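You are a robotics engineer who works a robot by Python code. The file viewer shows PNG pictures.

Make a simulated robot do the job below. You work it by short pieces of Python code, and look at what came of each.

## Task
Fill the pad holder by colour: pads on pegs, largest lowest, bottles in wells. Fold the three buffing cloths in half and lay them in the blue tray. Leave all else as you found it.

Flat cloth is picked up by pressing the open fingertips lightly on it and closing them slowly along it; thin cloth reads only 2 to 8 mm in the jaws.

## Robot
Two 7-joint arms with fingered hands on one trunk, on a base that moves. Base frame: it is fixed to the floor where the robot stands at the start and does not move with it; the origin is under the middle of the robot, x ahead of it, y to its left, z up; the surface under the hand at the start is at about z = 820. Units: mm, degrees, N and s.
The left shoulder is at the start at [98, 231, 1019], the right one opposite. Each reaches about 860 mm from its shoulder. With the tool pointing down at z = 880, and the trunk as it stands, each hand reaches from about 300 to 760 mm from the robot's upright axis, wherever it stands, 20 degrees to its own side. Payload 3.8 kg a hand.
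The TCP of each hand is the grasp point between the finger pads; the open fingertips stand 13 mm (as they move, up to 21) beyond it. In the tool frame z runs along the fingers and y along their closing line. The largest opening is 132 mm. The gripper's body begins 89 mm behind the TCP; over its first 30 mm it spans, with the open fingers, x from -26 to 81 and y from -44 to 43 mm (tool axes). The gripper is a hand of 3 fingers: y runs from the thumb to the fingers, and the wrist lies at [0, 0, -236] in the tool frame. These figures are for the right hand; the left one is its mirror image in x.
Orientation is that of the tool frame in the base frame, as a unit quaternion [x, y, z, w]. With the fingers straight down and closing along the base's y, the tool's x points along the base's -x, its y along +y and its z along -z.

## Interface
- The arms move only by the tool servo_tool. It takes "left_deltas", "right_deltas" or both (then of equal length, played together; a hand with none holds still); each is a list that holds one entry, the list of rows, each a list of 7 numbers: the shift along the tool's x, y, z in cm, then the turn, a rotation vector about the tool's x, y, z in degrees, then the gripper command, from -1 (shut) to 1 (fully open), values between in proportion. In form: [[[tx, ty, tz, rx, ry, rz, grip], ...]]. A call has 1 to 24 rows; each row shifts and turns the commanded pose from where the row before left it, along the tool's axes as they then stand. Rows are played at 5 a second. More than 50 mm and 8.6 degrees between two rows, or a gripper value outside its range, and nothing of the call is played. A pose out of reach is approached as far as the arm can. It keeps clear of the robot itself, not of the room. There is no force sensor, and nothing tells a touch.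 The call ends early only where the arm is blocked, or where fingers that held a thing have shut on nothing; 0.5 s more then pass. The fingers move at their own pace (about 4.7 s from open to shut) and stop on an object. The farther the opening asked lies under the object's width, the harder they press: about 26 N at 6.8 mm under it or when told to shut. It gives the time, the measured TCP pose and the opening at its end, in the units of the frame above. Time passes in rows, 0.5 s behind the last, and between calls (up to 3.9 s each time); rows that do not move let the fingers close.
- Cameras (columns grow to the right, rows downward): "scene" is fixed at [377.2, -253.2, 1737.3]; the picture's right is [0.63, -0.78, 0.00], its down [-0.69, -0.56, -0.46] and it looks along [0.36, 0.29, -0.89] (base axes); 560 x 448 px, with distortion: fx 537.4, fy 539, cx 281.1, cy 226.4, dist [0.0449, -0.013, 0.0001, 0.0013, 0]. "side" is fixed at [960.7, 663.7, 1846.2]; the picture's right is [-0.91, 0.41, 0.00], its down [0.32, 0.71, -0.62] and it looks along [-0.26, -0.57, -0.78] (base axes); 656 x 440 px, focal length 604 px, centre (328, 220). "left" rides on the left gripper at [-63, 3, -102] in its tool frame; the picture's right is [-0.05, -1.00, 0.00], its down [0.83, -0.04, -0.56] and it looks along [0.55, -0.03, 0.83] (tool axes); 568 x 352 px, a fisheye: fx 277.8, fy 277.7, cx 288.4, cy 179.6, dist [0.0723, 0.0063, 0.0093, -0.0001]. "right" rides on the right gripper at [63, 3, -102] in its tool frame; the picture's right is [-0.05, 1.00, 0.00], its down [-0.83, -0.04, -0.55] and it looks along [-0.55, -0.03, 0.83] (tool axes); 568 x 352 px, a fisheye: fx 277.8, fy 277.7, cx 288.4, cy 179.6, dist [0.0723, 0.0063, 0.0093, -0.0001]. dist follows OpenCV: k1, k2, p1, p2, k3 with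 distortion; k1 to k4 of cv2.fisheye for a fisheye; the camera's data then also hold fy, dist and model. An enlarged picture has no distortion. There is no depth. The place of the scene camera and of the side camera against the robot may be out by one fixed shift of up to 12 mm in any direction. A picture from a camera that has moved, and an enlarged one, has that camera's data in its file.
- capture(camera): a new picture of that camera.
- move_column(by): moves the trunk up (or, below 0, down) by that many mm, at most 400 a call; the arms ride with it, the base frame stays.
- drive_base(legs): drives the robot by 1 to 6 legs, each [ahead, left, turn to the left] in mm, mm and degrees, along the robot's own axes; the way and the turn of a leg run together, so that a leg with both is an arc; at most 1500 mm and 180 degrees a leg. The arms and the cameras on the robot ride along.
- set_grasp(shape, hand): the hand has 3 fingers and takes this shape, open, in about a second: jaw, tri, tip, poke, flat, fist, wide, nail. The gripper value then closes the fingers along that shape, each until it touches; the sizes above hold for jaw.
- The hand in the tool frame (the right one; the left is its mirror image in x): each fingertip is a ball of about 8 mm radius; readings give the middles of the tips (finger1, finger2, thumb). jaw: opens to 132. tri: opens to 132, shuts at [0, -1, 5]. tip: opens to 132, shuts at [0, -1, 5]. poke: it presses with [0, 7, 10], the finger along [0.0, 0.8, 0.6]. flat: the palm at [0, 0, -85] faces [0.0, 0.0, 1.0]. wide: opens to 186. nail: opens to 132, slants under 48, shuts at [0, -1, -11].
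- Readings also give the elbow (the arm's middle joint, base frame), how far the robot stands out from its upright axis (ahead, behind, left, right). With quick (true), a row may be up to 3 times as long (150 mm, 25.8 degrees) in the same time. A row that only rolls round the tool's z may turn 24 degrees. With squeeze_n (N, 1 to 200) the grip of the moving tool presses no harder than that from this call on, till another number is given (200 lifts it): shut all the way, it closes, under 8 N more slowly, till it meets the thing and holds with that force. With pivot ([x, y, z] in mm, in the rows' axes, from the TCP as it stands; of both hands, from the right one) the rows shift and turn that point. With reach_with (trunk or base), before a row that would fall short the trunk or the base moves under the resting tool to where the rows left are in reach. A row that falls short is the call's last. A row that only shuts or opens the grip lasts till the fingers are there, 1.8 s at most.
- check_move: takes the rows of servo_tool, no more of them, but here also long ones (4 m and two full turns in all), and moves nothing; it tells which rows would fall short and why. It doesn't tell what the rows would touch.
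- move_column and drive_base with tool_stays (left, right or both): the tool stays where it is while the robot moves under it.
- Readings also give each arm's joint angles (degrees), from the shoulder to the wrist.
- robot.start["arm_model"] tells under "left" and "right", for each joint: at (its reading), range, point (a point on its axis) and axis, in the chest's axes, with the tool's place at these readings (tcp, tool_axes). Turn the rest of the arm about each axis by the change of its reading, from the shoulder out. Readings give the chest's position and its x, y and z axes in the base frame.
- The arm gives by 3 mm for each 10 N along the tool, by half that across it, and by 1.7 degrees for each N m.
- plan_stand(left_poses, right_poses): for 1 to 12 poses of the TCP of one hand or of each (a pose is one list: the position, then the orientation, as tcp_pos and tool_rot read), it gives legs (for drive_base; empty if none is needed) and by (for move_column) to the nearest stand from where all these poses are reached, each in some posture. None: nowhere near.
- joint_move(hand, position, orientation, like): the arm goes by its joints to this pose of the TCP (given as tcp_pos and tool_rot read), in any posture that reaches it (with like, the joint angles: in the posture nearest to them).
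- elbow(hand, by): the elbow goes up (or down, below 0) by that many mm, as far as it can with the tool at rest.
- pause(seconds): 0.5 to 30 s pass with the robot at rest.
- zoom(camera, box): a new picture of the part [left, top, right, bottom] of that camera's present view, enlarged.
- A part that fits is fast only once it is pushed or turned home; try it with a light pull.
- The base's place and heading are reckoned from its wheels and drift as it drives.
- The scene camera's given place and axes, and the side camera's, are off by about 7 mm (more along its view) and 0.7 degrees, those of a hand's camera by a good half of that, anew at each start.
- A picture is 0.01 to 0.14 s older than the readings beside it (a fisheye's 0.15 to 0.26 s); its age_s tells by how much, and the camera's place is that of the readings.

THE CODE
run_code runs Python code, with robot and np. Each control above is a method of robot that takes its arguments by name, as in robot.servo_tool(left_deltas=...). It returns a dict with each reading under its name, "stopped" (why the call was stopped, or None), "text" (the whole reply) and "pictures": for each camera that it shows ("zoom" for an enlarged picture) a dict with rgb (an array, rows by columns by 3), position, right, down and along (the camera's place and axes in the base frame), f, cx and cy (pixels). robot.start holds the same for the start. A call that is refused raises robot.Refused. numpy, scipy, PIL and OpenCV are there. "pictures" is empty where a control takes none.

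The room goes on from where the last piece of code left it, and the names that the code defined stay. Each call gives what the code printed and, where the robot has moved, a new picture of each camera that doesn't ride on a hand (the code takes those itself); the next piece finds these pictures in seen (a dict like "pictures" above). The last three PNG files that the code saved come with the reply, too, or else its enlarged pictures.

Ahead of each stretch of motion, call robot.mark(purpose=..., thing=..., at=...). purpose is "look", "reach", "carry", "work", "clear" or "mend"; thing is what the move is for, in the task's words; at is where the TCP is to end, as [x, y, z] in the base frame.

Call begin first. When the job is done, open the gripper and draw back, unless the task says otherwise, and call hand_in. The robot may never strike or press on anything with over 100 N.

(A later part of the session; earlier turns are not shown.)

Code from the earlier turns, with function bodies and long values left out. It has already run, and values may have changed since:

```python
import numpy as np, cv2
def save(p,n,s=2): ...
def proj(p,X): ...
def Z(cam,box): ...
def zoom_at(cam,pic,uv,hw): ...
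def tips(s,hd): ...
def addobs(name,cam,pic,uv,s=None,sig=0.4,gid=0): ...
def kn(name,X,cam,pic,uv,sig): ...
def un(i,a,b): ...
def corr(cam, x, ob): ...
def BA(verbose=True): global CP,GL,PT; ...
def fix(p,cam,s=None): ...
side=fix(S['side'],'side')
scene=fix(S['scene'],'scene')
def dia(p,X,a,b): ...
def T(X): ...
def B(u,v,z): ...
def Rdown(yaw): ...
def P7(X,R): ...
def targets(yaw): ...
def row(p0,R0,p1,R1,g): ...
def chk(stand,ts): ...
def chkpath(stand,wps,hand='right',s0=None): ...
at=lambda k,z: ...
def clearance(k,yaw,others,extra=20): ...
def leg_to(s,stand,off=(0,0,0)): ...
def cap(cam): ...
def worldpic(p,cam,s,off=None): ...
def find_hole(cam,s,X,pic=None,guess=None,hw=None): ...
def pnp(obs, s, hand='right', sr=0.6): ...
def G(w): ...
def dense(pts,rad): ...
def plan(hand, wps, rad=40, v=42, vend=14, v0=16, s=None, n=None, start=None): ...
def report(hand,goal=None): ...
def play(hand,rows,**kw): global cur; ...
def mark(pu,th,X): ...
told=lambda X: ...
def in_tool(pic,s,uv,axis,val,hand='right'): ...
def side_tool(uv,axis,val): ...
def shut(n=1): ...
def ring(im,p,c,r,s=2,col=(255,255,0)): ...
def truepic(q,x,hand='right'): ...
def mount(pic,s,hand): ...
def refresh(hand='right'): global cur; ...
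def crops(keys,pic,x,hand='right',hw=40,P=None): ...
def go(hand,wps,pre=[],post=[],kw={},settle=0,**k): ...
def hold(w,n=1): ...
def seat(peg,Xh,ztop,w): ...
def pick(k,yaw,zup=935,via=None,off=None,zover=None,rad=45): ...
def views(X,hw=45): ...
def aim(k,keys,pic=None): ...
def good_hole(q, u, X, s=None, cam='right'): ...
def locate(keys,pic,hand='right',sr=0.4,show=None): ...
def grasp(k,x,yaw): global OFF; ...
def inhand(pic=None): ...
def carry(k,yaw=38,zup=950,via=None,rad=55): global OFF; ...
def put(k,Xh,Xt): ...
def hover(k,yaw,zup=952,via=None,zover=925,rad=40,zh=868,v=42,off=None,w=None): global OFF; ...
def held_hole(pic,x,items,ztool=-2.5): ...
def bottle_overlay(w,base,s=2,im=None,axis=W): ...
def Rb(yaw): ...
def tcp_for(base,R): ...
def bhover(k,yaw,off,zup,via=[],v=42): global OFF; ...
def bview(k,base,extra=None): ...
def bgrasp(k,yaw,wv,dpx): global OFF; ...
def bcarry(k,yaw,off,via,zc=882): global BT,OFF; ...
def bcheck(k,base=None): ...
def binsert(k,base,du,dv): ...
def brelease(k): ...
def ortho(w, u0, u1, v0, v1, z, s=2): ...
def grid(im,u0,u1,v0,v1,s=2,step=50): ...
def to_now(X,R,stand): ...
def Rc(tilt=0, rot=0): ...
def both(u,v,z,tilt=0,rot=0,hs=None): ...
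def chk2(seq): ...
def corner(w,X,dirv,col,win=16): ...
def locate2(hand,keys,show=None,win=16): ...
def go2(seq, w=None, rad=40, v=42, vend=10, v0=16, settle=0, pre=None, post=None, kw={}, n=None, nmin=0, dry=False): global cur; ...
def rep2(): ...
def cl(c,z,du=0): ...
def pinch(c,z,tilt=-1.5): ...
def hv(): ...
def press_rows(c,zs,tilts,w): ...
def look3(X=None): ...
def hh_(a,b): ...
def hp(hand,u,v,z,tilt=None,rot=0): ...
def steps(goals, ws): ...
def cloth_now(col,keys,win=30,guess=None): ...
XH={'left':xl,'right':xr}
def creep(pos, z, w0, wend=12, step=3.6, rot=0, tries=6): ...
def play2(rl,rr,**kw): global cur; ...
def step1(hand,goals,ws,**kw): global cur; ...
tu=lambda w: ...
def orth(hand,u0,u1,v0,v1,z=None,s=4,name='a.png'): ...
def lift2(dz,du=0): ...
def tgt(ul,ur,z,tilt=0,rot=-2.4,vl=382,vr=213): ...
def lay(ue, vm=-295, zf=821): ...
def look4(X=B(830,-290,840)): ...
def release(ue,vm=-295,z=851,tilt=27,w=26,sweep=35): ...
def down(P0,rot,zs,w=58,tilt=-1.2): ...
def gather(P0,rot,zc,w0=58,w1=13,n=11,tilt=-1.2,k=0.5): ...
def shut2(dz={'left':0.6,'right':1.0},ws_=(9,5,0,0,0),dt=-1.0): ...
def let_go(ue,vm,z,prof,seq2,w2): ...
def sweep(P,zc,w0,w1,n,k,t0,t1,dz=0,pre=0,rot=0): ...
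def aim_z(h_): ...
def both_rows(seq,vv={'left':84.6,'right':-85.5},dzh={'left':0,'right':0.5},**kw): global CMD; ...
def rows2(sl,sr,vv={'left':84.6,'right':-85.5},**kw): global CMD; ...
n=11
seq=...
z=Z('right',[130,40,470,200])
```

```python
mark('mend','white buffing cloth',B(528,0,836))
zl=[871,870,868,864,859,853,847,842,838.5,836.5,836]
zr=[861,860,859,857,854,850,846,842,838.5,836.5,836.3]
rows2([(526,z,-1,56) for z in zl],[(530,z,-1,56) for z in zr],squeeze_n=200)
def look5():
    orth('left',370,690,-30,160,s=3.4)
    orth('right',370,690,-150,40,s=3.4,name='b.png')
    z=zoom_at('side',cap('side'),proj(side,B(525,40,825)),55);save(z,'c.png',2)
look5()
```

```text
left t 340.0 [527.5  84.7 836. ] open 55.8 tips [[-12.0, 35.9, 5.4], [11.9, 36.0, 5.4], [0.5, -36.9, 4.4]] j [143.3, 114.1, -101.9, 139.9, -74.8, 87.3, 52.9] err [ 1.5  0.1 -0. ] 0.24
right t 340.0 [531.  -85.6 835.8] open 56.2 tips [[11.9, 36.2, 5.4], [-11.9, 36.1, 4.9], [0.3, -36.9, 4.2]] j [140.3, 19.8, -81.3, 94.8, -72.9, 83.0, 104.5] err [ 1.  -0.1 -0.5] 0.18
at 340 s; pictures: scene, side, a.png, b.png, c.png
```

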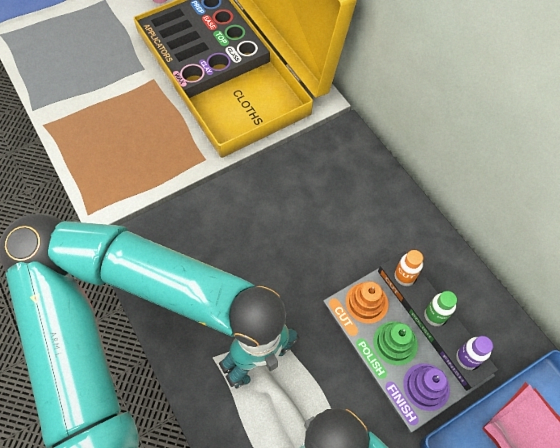

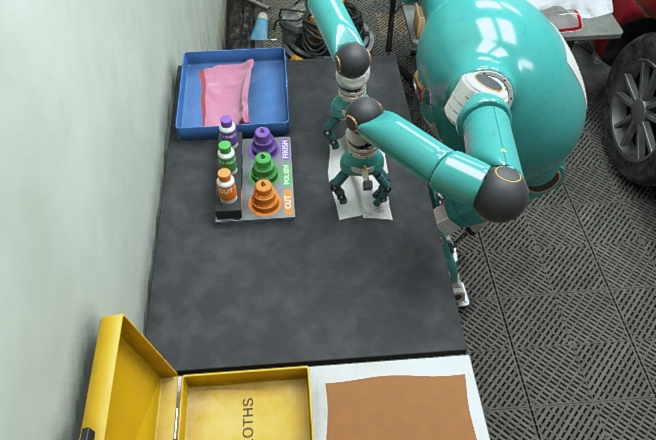

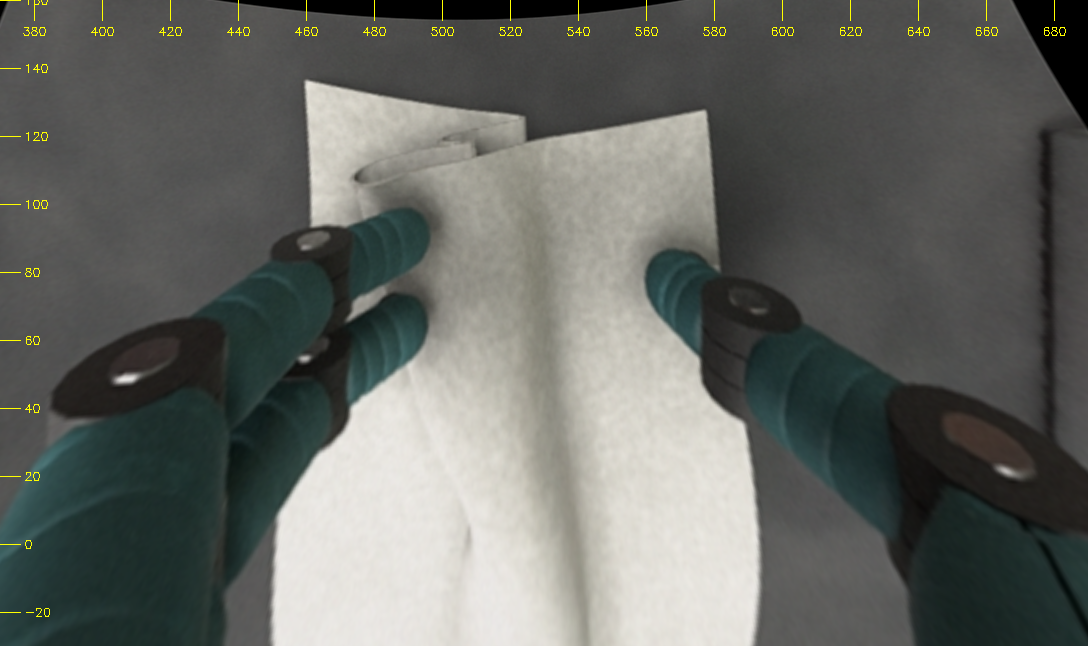

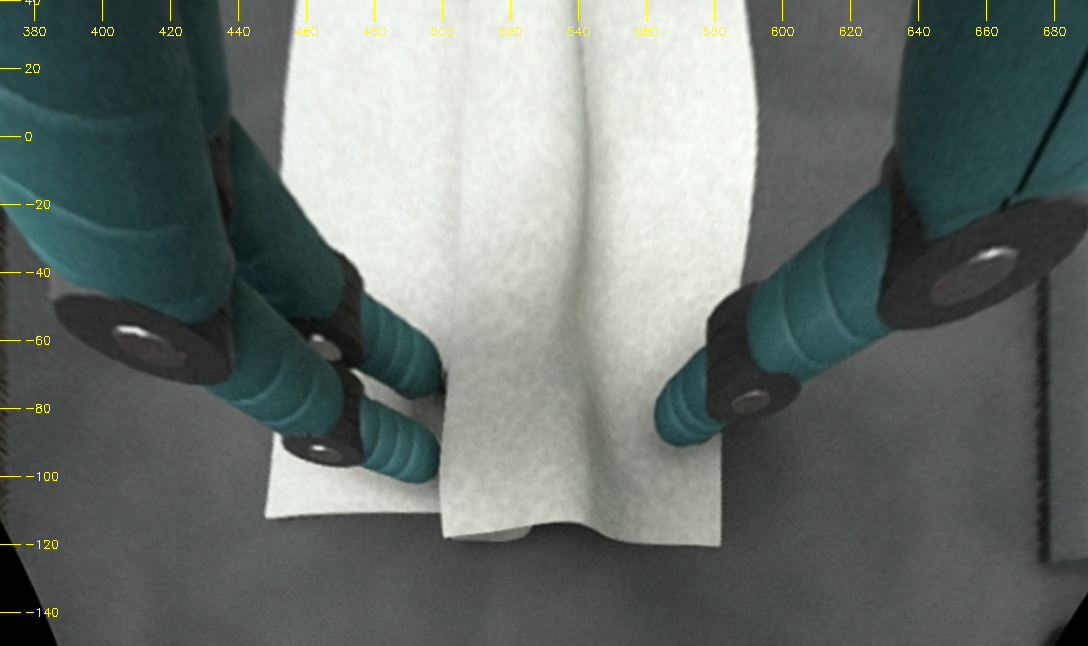

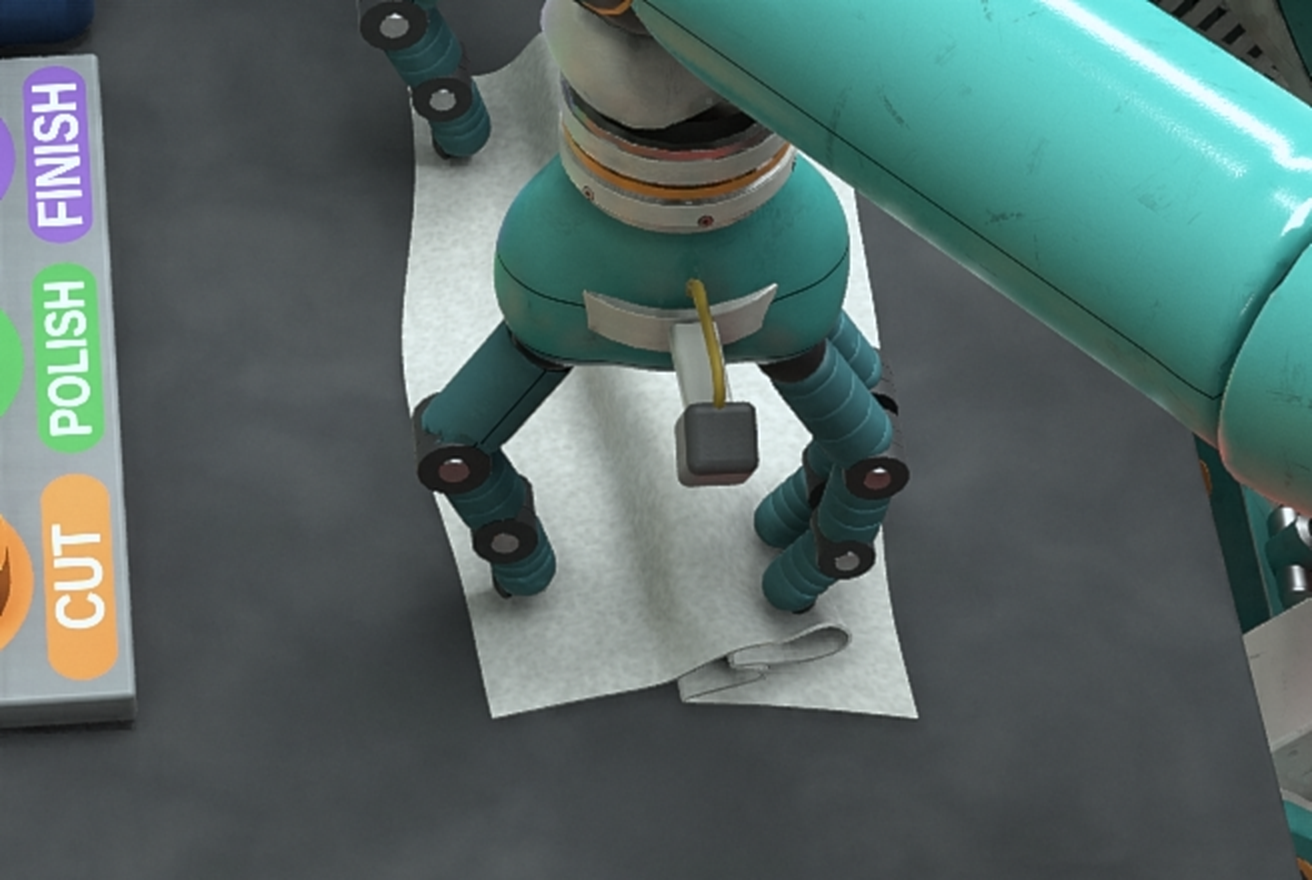

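```python
Z0={'left':832.6,'right':833.1}
def thumb_at(h_,ut,w_,tl,dz=-2.0):
    hh=w_/2+9;return (ut-hh*np.cos(np.radians(tl))-4.5*np.sin(np.radians(tl)),Z0[h_]+hh*np.sin(np.radians(-tl))+dz,tl,w_)
def fing_at(h_,uf,w_,tl,dz=-2.0):
    hh=w_/2+8.3;return (uf+hh*np.cos(np.radians(tl))-5*np.sin(np.radians(tl)),Z0[h_]+0.5+hh*np.sin(np.radians(tl))+dz,tl,w_)
S={}
for h_,u0 in(('left',563),('right',567)):
    s_=[thumb_at(h_,u0-3,56,-5,4),thumb_at(h_,557,56,-9,3),thumb_at(h_,556,56,-9,-0.5),thumb_at(h_,556,56,-9,-2)]
    n=12
    for i in range(n):
        f=(i+1)/n;s_.append(thumb_at(h_,556+72*f,56+53*f,-9+3*f,-2-0.4*f))
    S[h_]=s_
mark('mend','white buffing cloth',B(565,0,837))
rows2(S['left'],S['right'])
look5()
```

```text
left t 343.7 [566.2  84.6 837.4] open 110.2 tips [[-11.4, 62.9, 5.1], [12.4, 61.4, 5.1], [-0.1, -68.0, 4.8]] j [139.7, 105.0, -101.0, 128.0, -70.8, 88.3, 48.7] err [ 0.9 -0.   0.5] 0.34
right t 343.7 [565.6 -85.7 837.6] open 110.2 tips [[12.5, 62.3, 6.1], [-11.7, 62.0, 5.0], [-0.6, -68.1, 3.1]] j [137.6, 19.9, -80.7, 85.7, -70.2, 86.1, 94.8] err [ 0.3 -0.2  0.2] 0.62
at 344 s; pictures: scene, side, a.png, b.png, c.png
```

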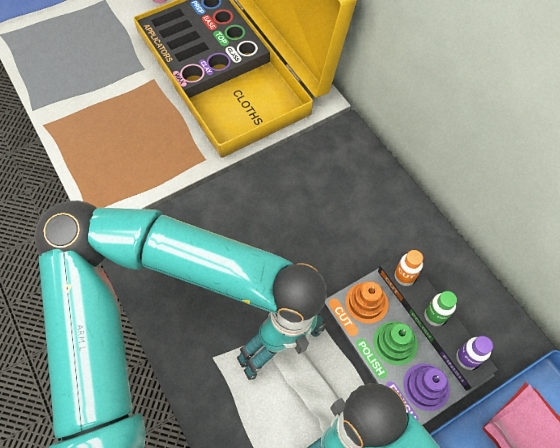

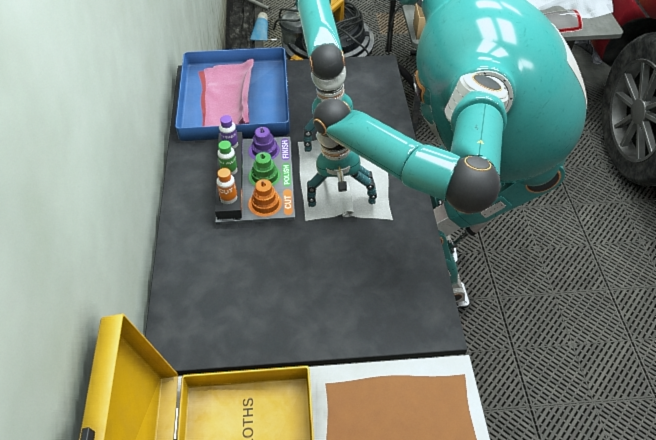

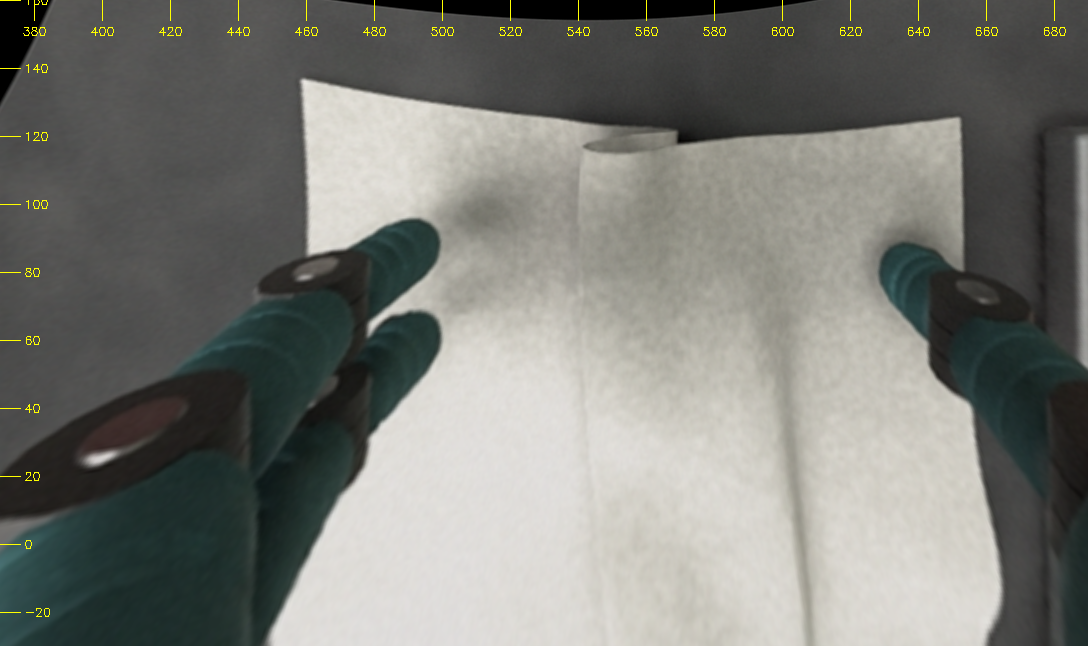

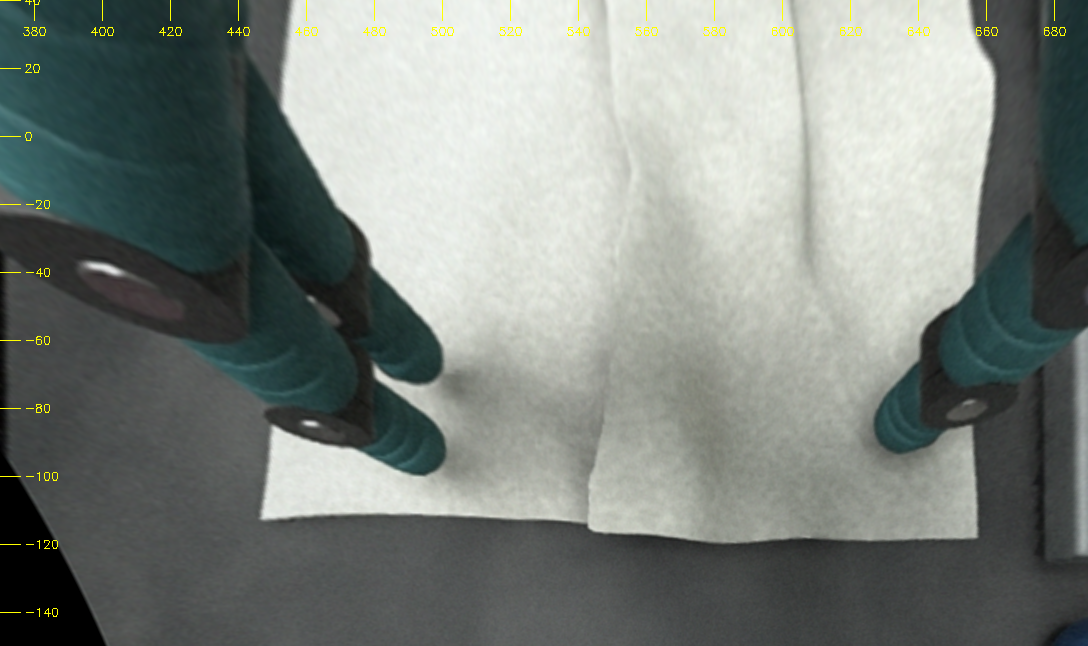

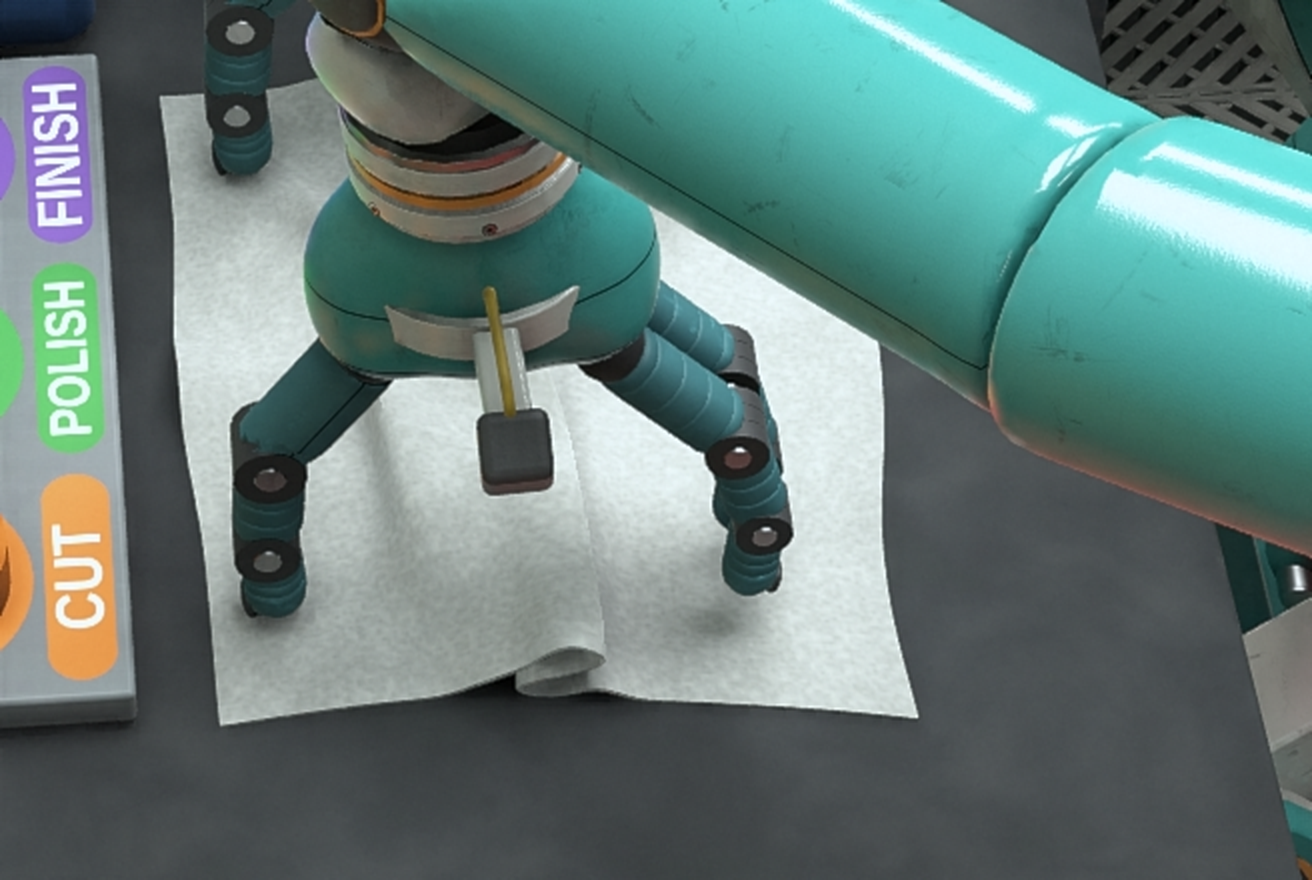

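```python
S={}
for h_,tr in(('left',66),('right',52)):
    s_=[fing_at(h_,508,110,-2.5,9),fing_at(h_,514,110,1,5),fing_at(h_,516,110,3.5,0),fing_at(h_,516,110,3.5,-2.6)]
    n=11
    for i in range(n):
        f=(i+1)/n;s_.append(fing_at(h_,516-tr*f,110+20*f,3.5-0.3*f,-2.6-0.3*f))
    S[h_]=s_
mark('mend','white buffing cloth',B(530,0,836))
rows2(S['left'],S['right'])
look5()
```

```text
left t 347.2 [524.5  85.2 835.5] open 129.6 tips [[-12.5, 75.8, 5.8], [12.2, 72.1, 6.0], [-0.3, -73.4, 4.6]] j [138.8, 117.2, -96.5, 143.3, -77.0, 85.2, 53.6] err [1.6 0.6 1.2] 0.38
right t 347.2 [539.9 -85.7 836.6] open 130.3 tips [[11.8, 69.9, 7.0], [-11.6, 75.8, 3.5], [0.4, -74.9, 4.3]] j [141.4, 19.7, -82.0, 95.9, -75.9, 83.1, 106.0] err [ 3.  -0.2  1.8] 0.30
at 348 s; pictures: scene, side, a.png, b.png, c.png
```

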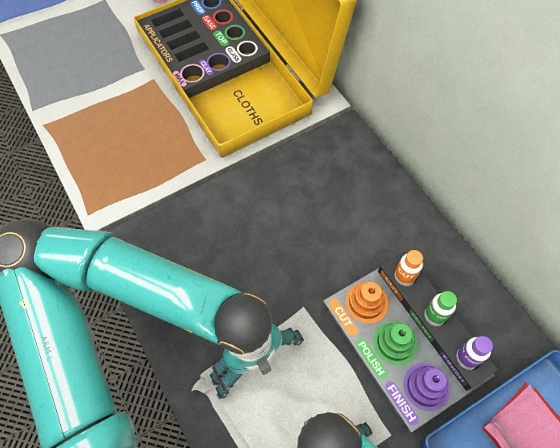

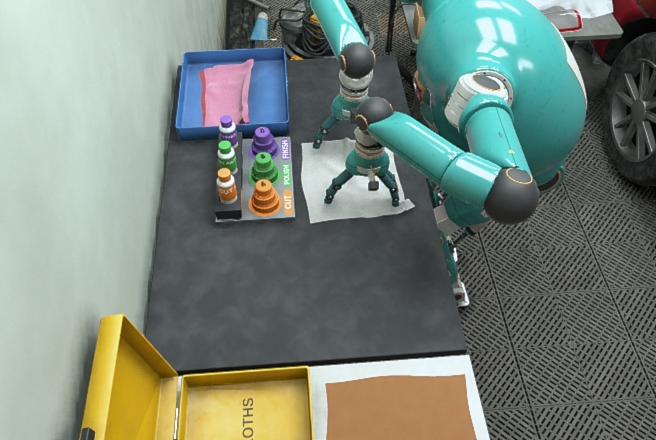

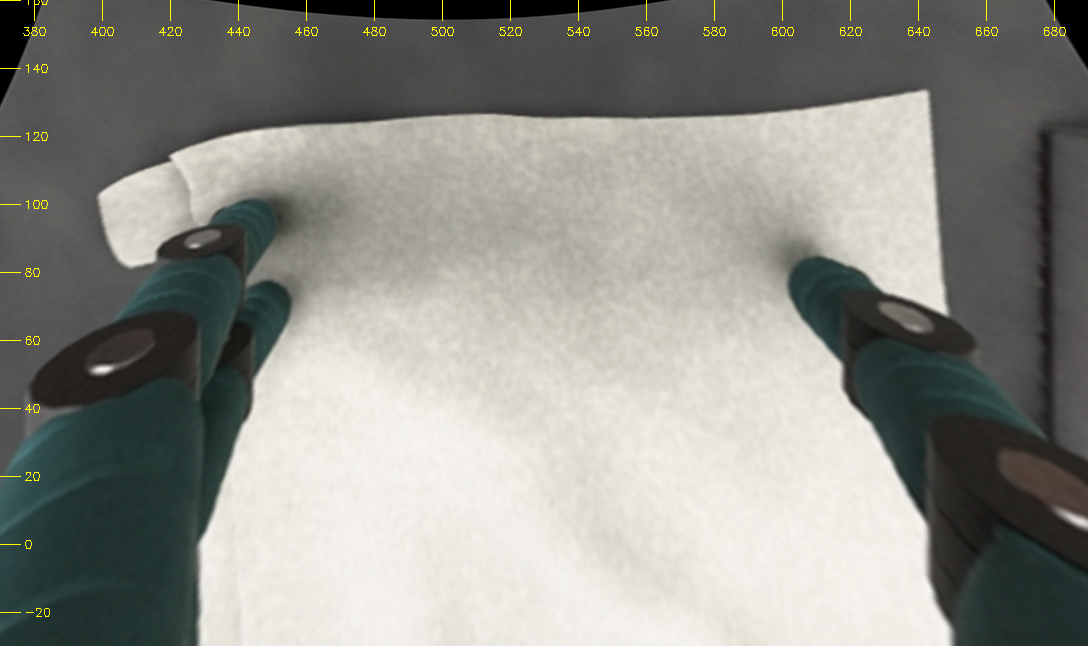

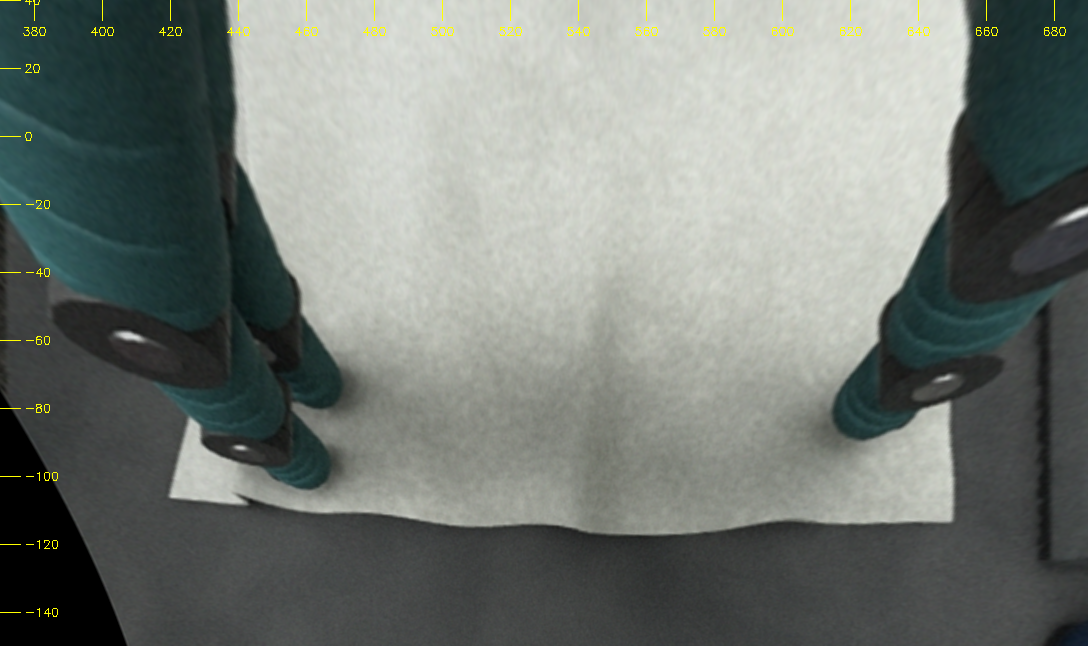

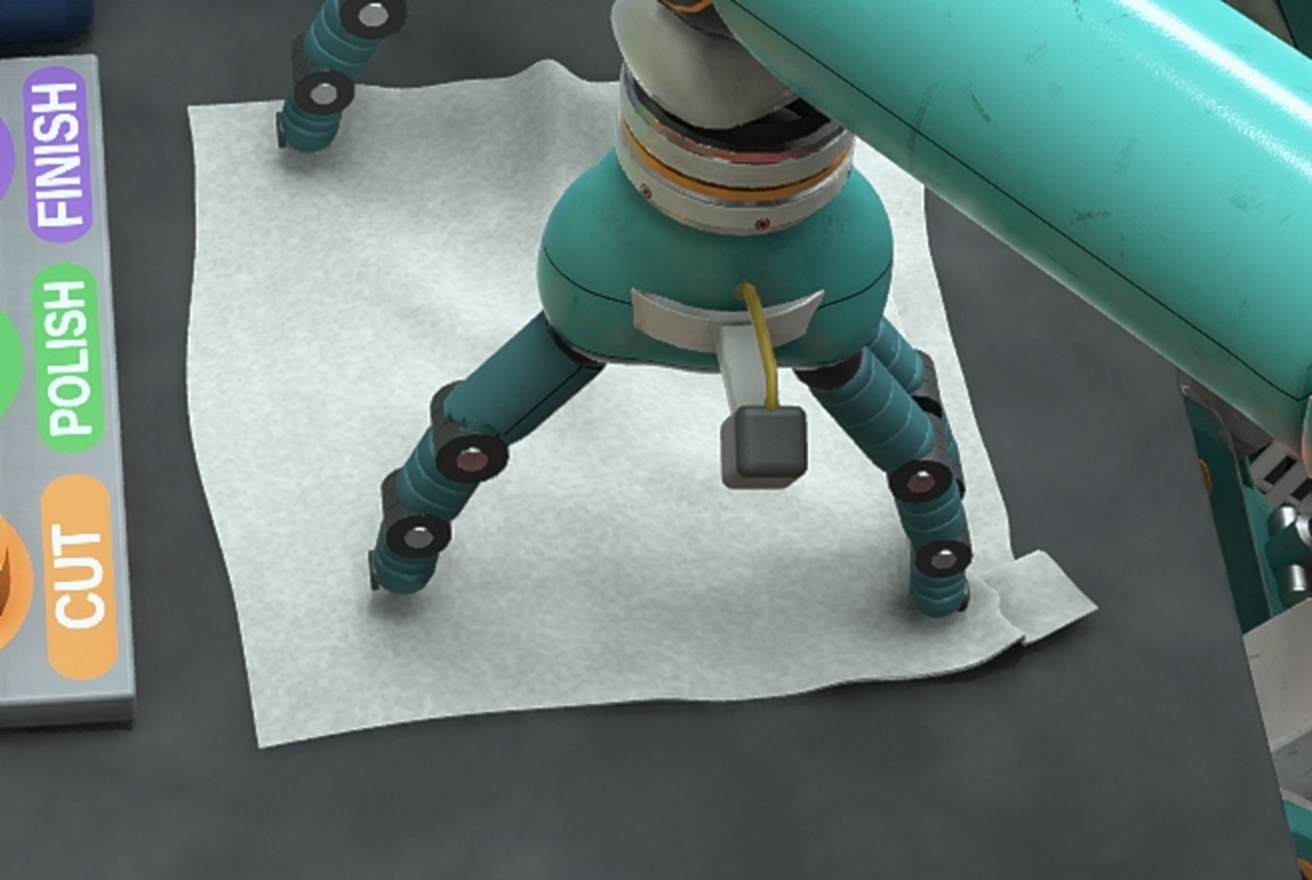

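```python
pic=cap('left');w=truepic(pic,XH['left'],'left')
save(zoom_at('left',pic,proj(w,B(425,95,822)),45),'a.png',2)
z=zoom_at('side',cap('side'),proj(side,B(425,90,825)),22);save(z,'b.png',2)
z=zoom_at('scene',cap('scene'),proj(scene,B(425,40,825)),60);save(z,'c.png',2)
```

```text
at 348 s; pictures: a.png, b.png, c.png
```

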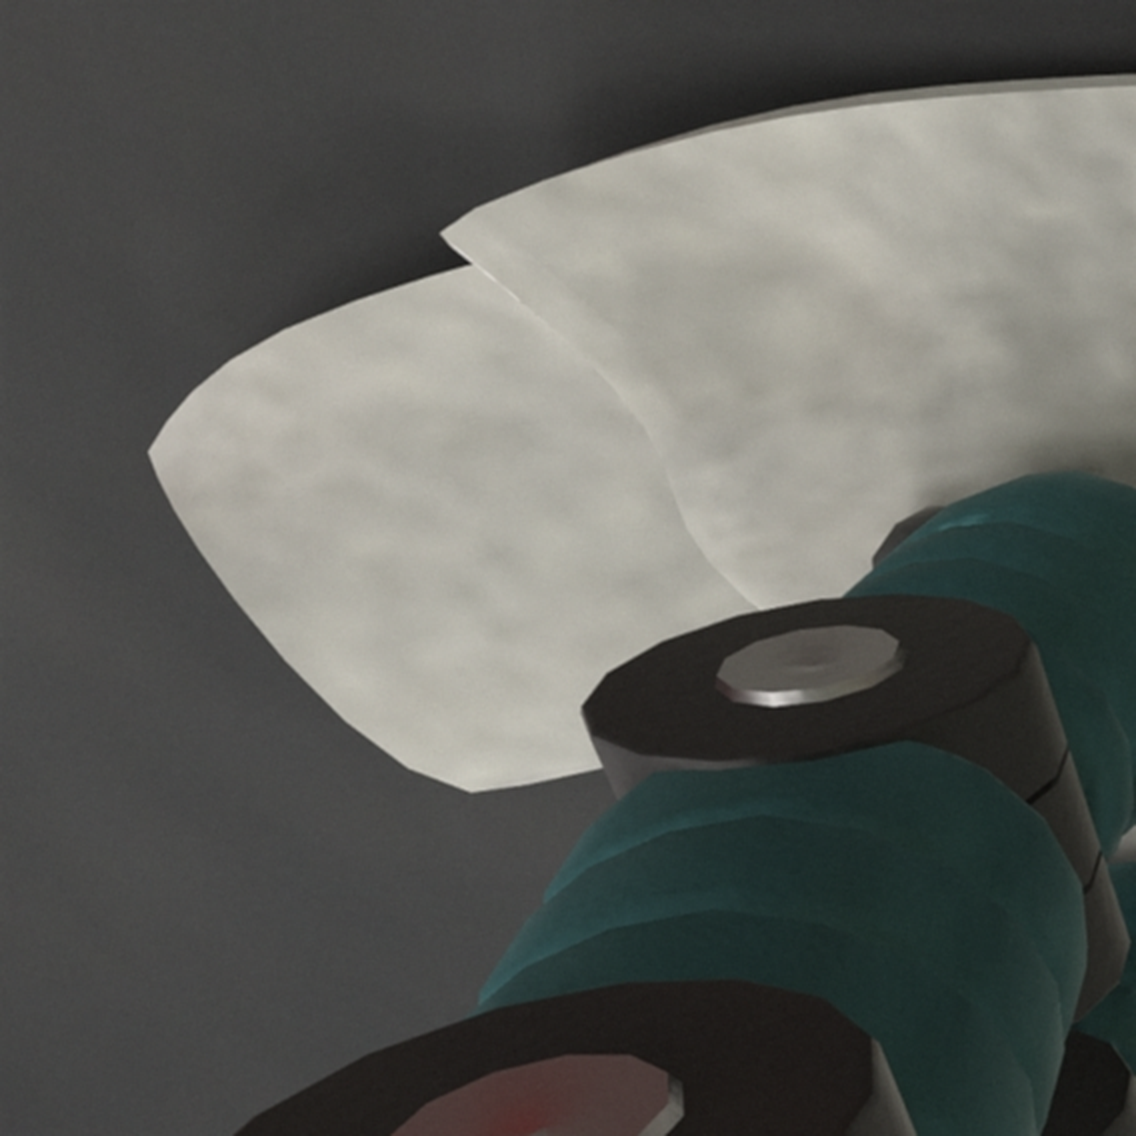

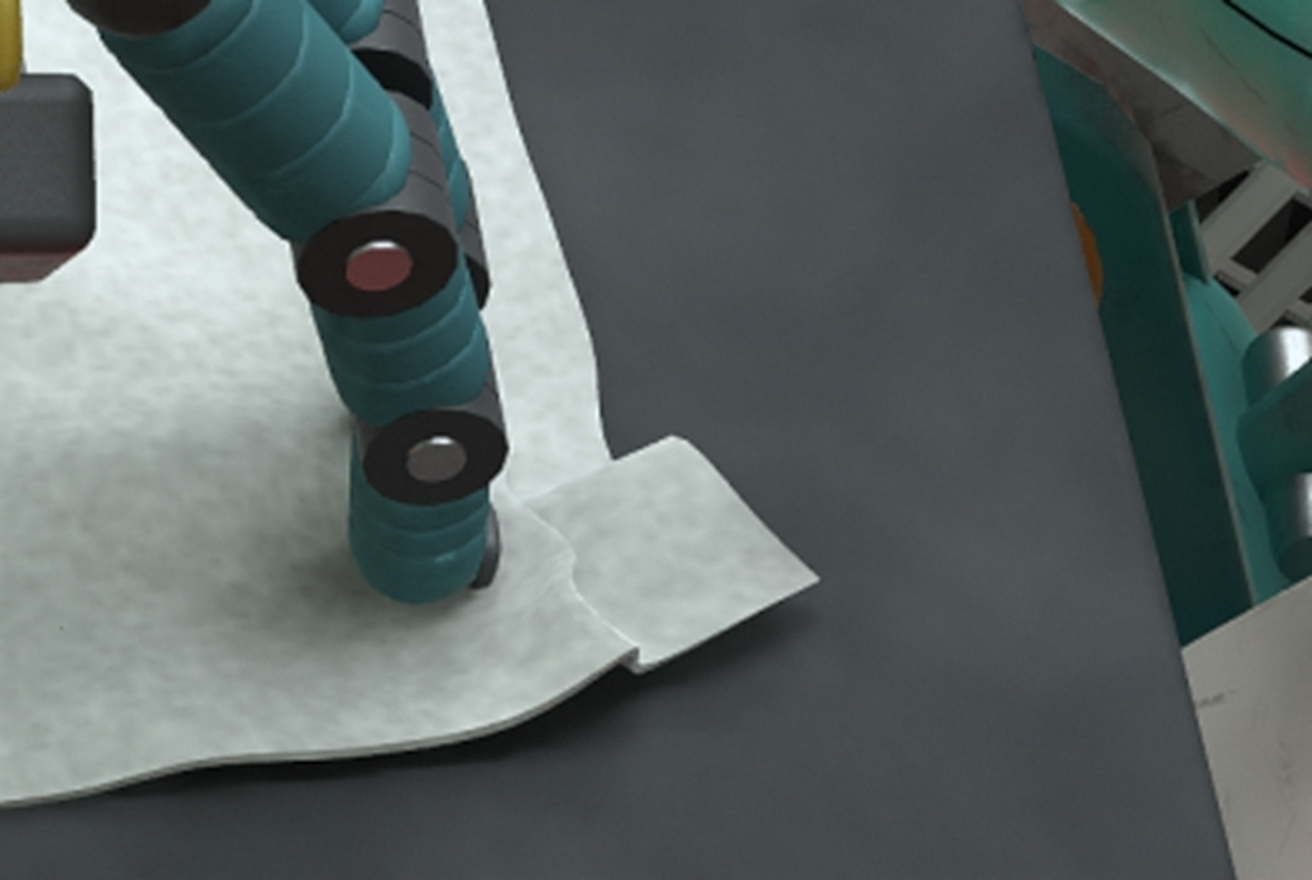

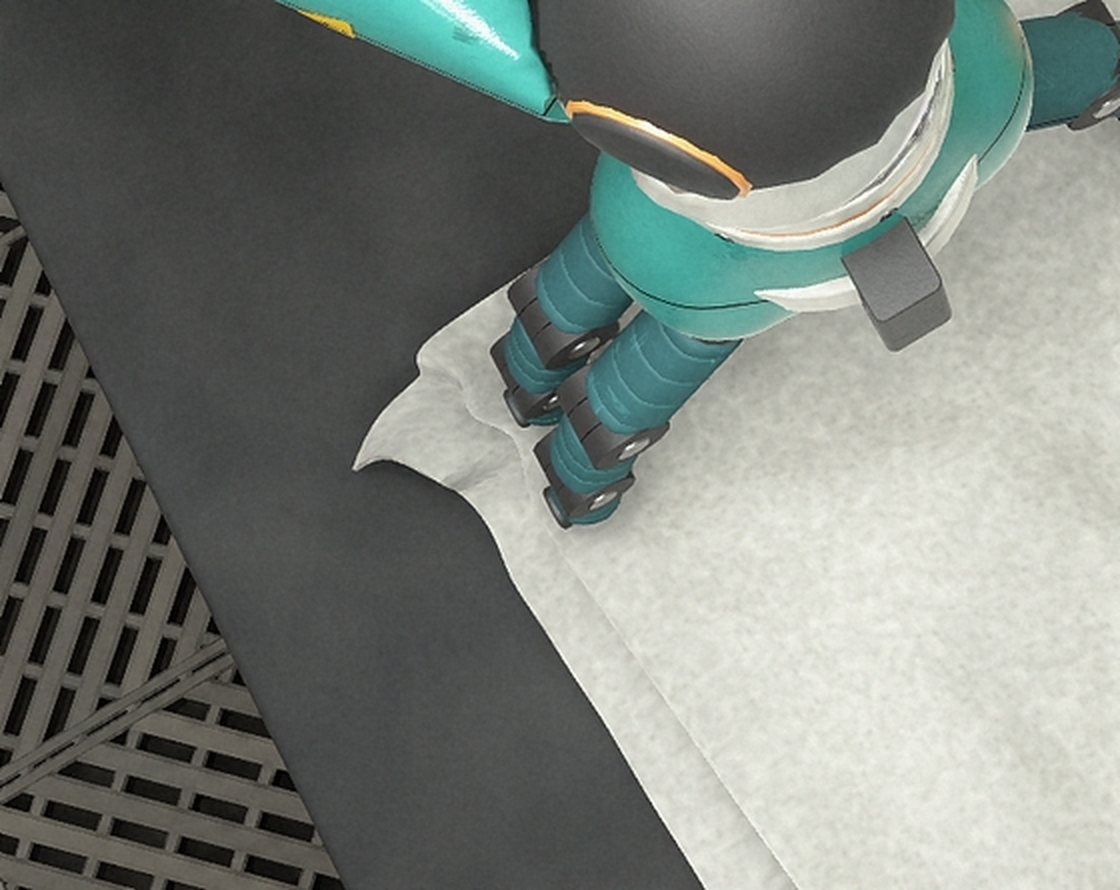

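```python
UT={'left':558.5,'right':560}
S={}
for h_,uf,ex in(('left',450,0),('right',464,5)):
    s_=[fing_at(h_,uf-ex*0.5,130,3.2,-2.9),fing_at(h_,uf-ex,130,3.2,-2.9),fing_at(h_,uf-ex,130,3.0,3)]
    a=np.array(fing_at(h_,uf-ex,130,2.5,9));b=np.array(thumb_at(h_,UT[h_],86,-5,6))
    for i in range(8):
        f=i/7;x=a+(b-a)*f;s_.append((x[0],x[1]+3*np.sin(np.pi*f),x[2],130 if i==0 else 86))
    s_+=[thumb_at(h_,UT[h_],86,-5,2),thumb_at(h_,UT[h_],86,-5,-1),thumb_at(h_,UT[h_],86,-5,-2.2)]
    S[h_]=s_
mark('reach','white buffing cloth',B(508,0,835))
rows2(S['left'],S['right'])
look5()
```

```text
left t 351.2 [507.5  84.8 835.2] open 85.3 tips [[-12.3, 50.9, 4.6], [12.0, 51.4, 5.2], [-0.6, -52.2, 4.4]] j [137.1, 114.5, -95.8, 140.7, -71.3, 89.1, 53.0] err [0.4 0.2 0.2] 0.45
right t 351.2 [509.6 -85.2 836.4] open 85.7 tips [[12.4, 49.6, 4.7], [-12.4, 51.0, 5.7], [0.4, -51.8, 4.2]] j [139.0, 19.3, -79.6, 95.8, -71.0, 83.3, 105.8] err [1.  0.3 0.9] 0.63
at 351 s; pictures: scene, side, a.png, b.png, c.png
```

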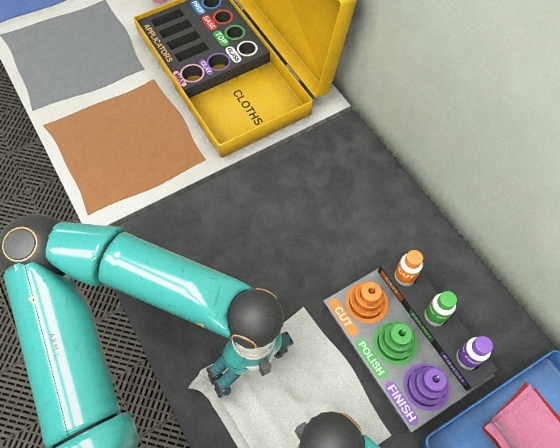

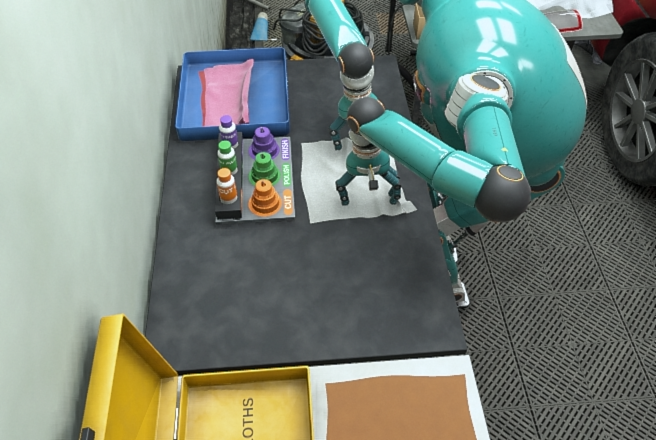

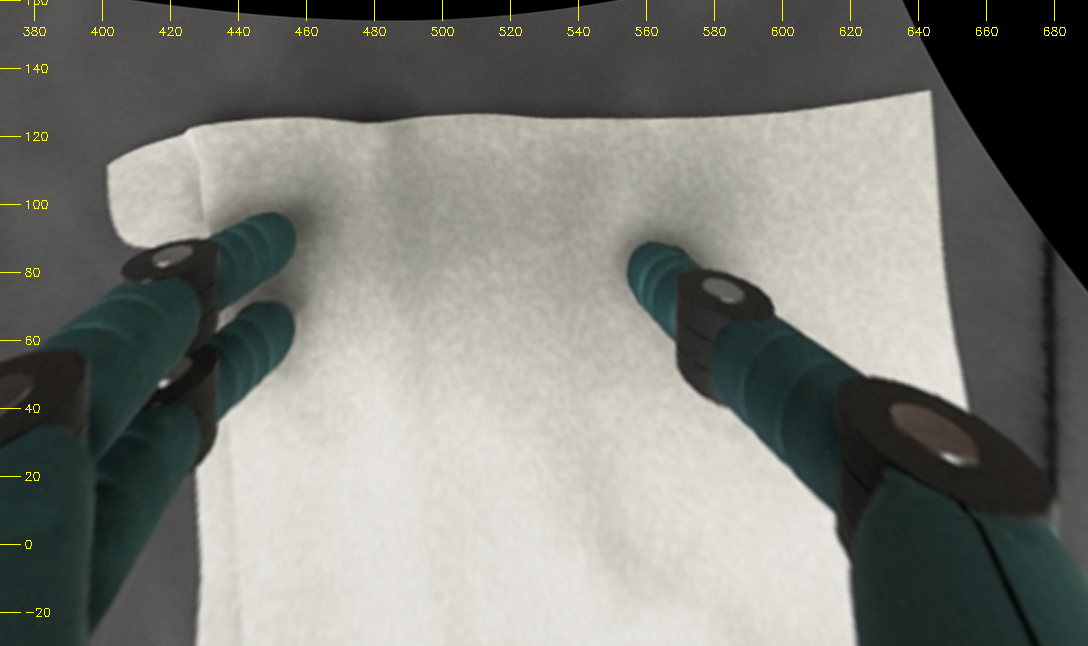

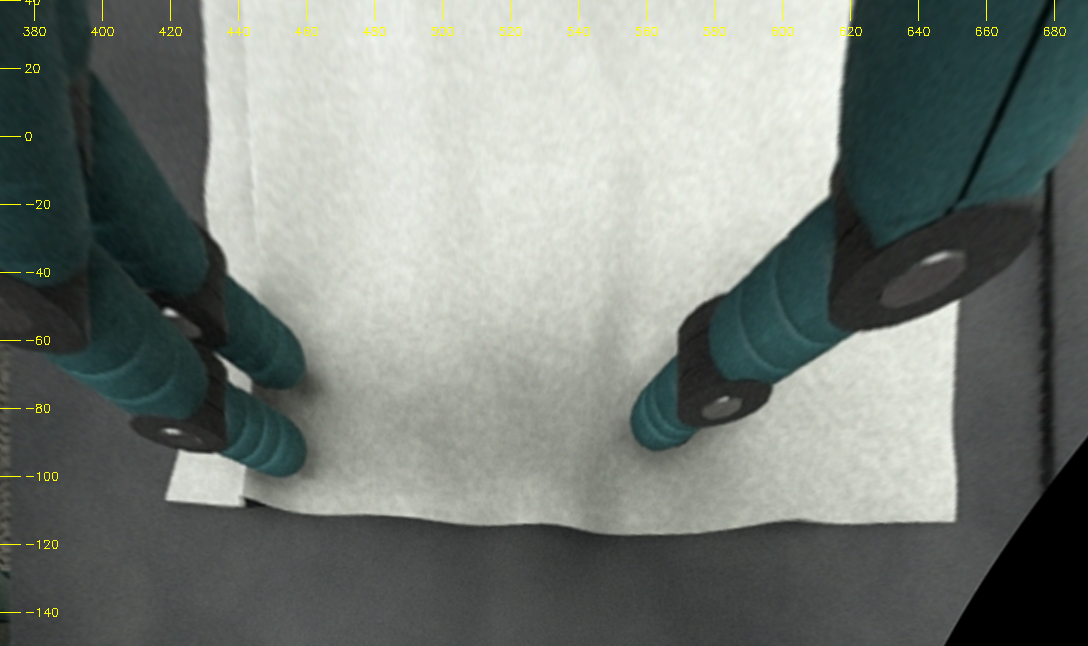

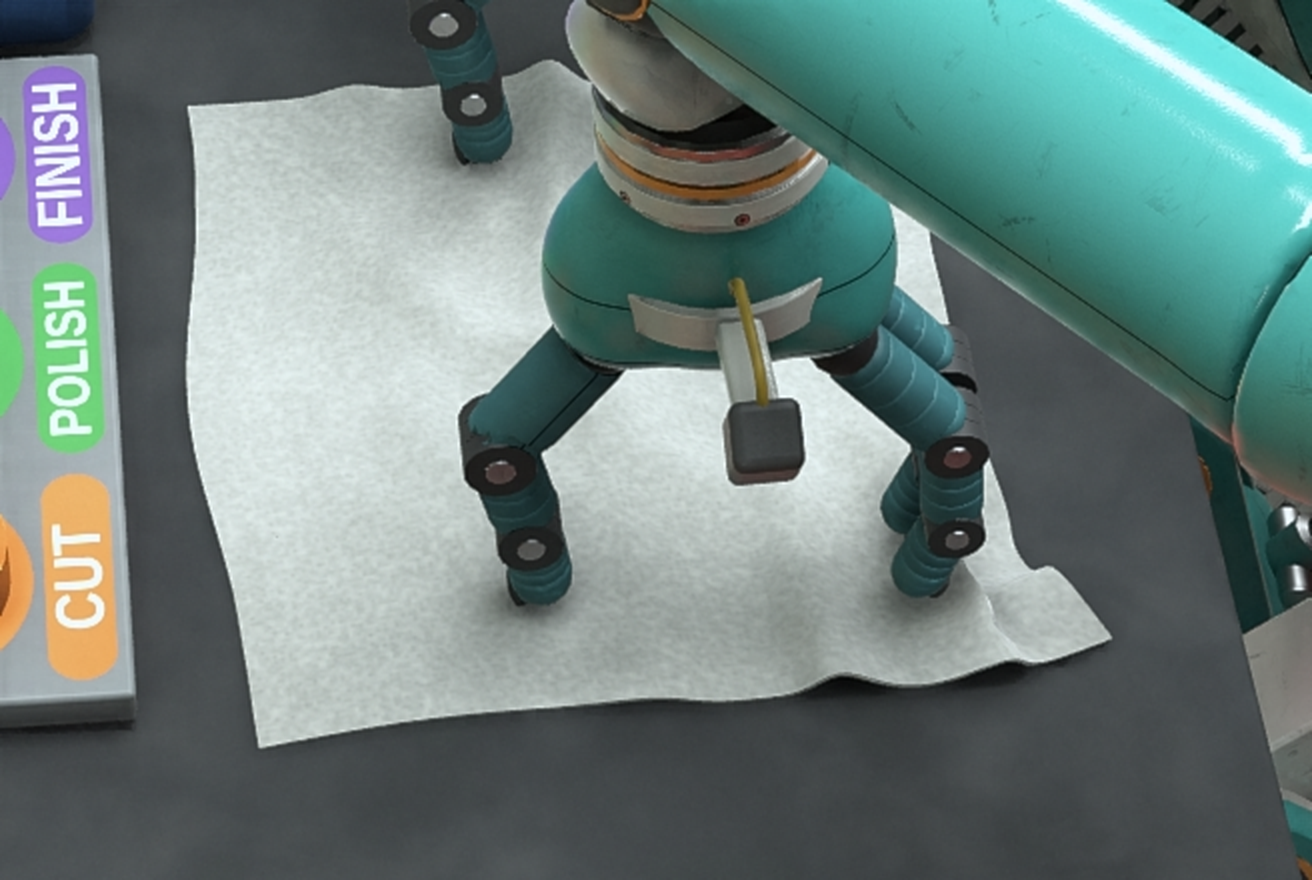

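```python
mark('work','white buffing cloth',B(490,0,834))
S={}
for h_,dz in(('left',-3.3),('right',-2.6)):
    s_=[thumb_at(h_,UT[h_],86,-5,dz)]
    n=11
    for i in range(n):
        f=(i+1)/n;s_.append(thumb_at(h_,UT[h_]-44*f,86-42*f,-5,dz+0.6*f))
    S[h_]=s_
rows2(S['left'],S['right'])
look5()
```

```text
STOPPED stopped in row 12 (right hand): the held thing left the tool; the commanded pose is now the measured one
left t 354.8 [483.5  84.6 835.4] open 43.6 tips [[-11.8, 30.1, 4.8], [11.6, 29.7, 5.5], [0.2, -30.7, 3.4]] j [170.6, 120.2, -127.6, 144.0, -74.4, 95.4, 55.2] err [0. 0. 0.] 0.00
right t 354.8 [484.2 -84.9 835.5] open 44.3 tips [[11.4, 30.0, 4.1], [-12.3, 28.8, 5.3], [0.1, -31.2, 4.0]] j [139.5, 18.4, -79.2, 99.0, -70.7, 82.2, 109.8] err [0. 0. 0.] 0.00
at 355 s; pictures: scene, side, a.png, b.png, c.png
```

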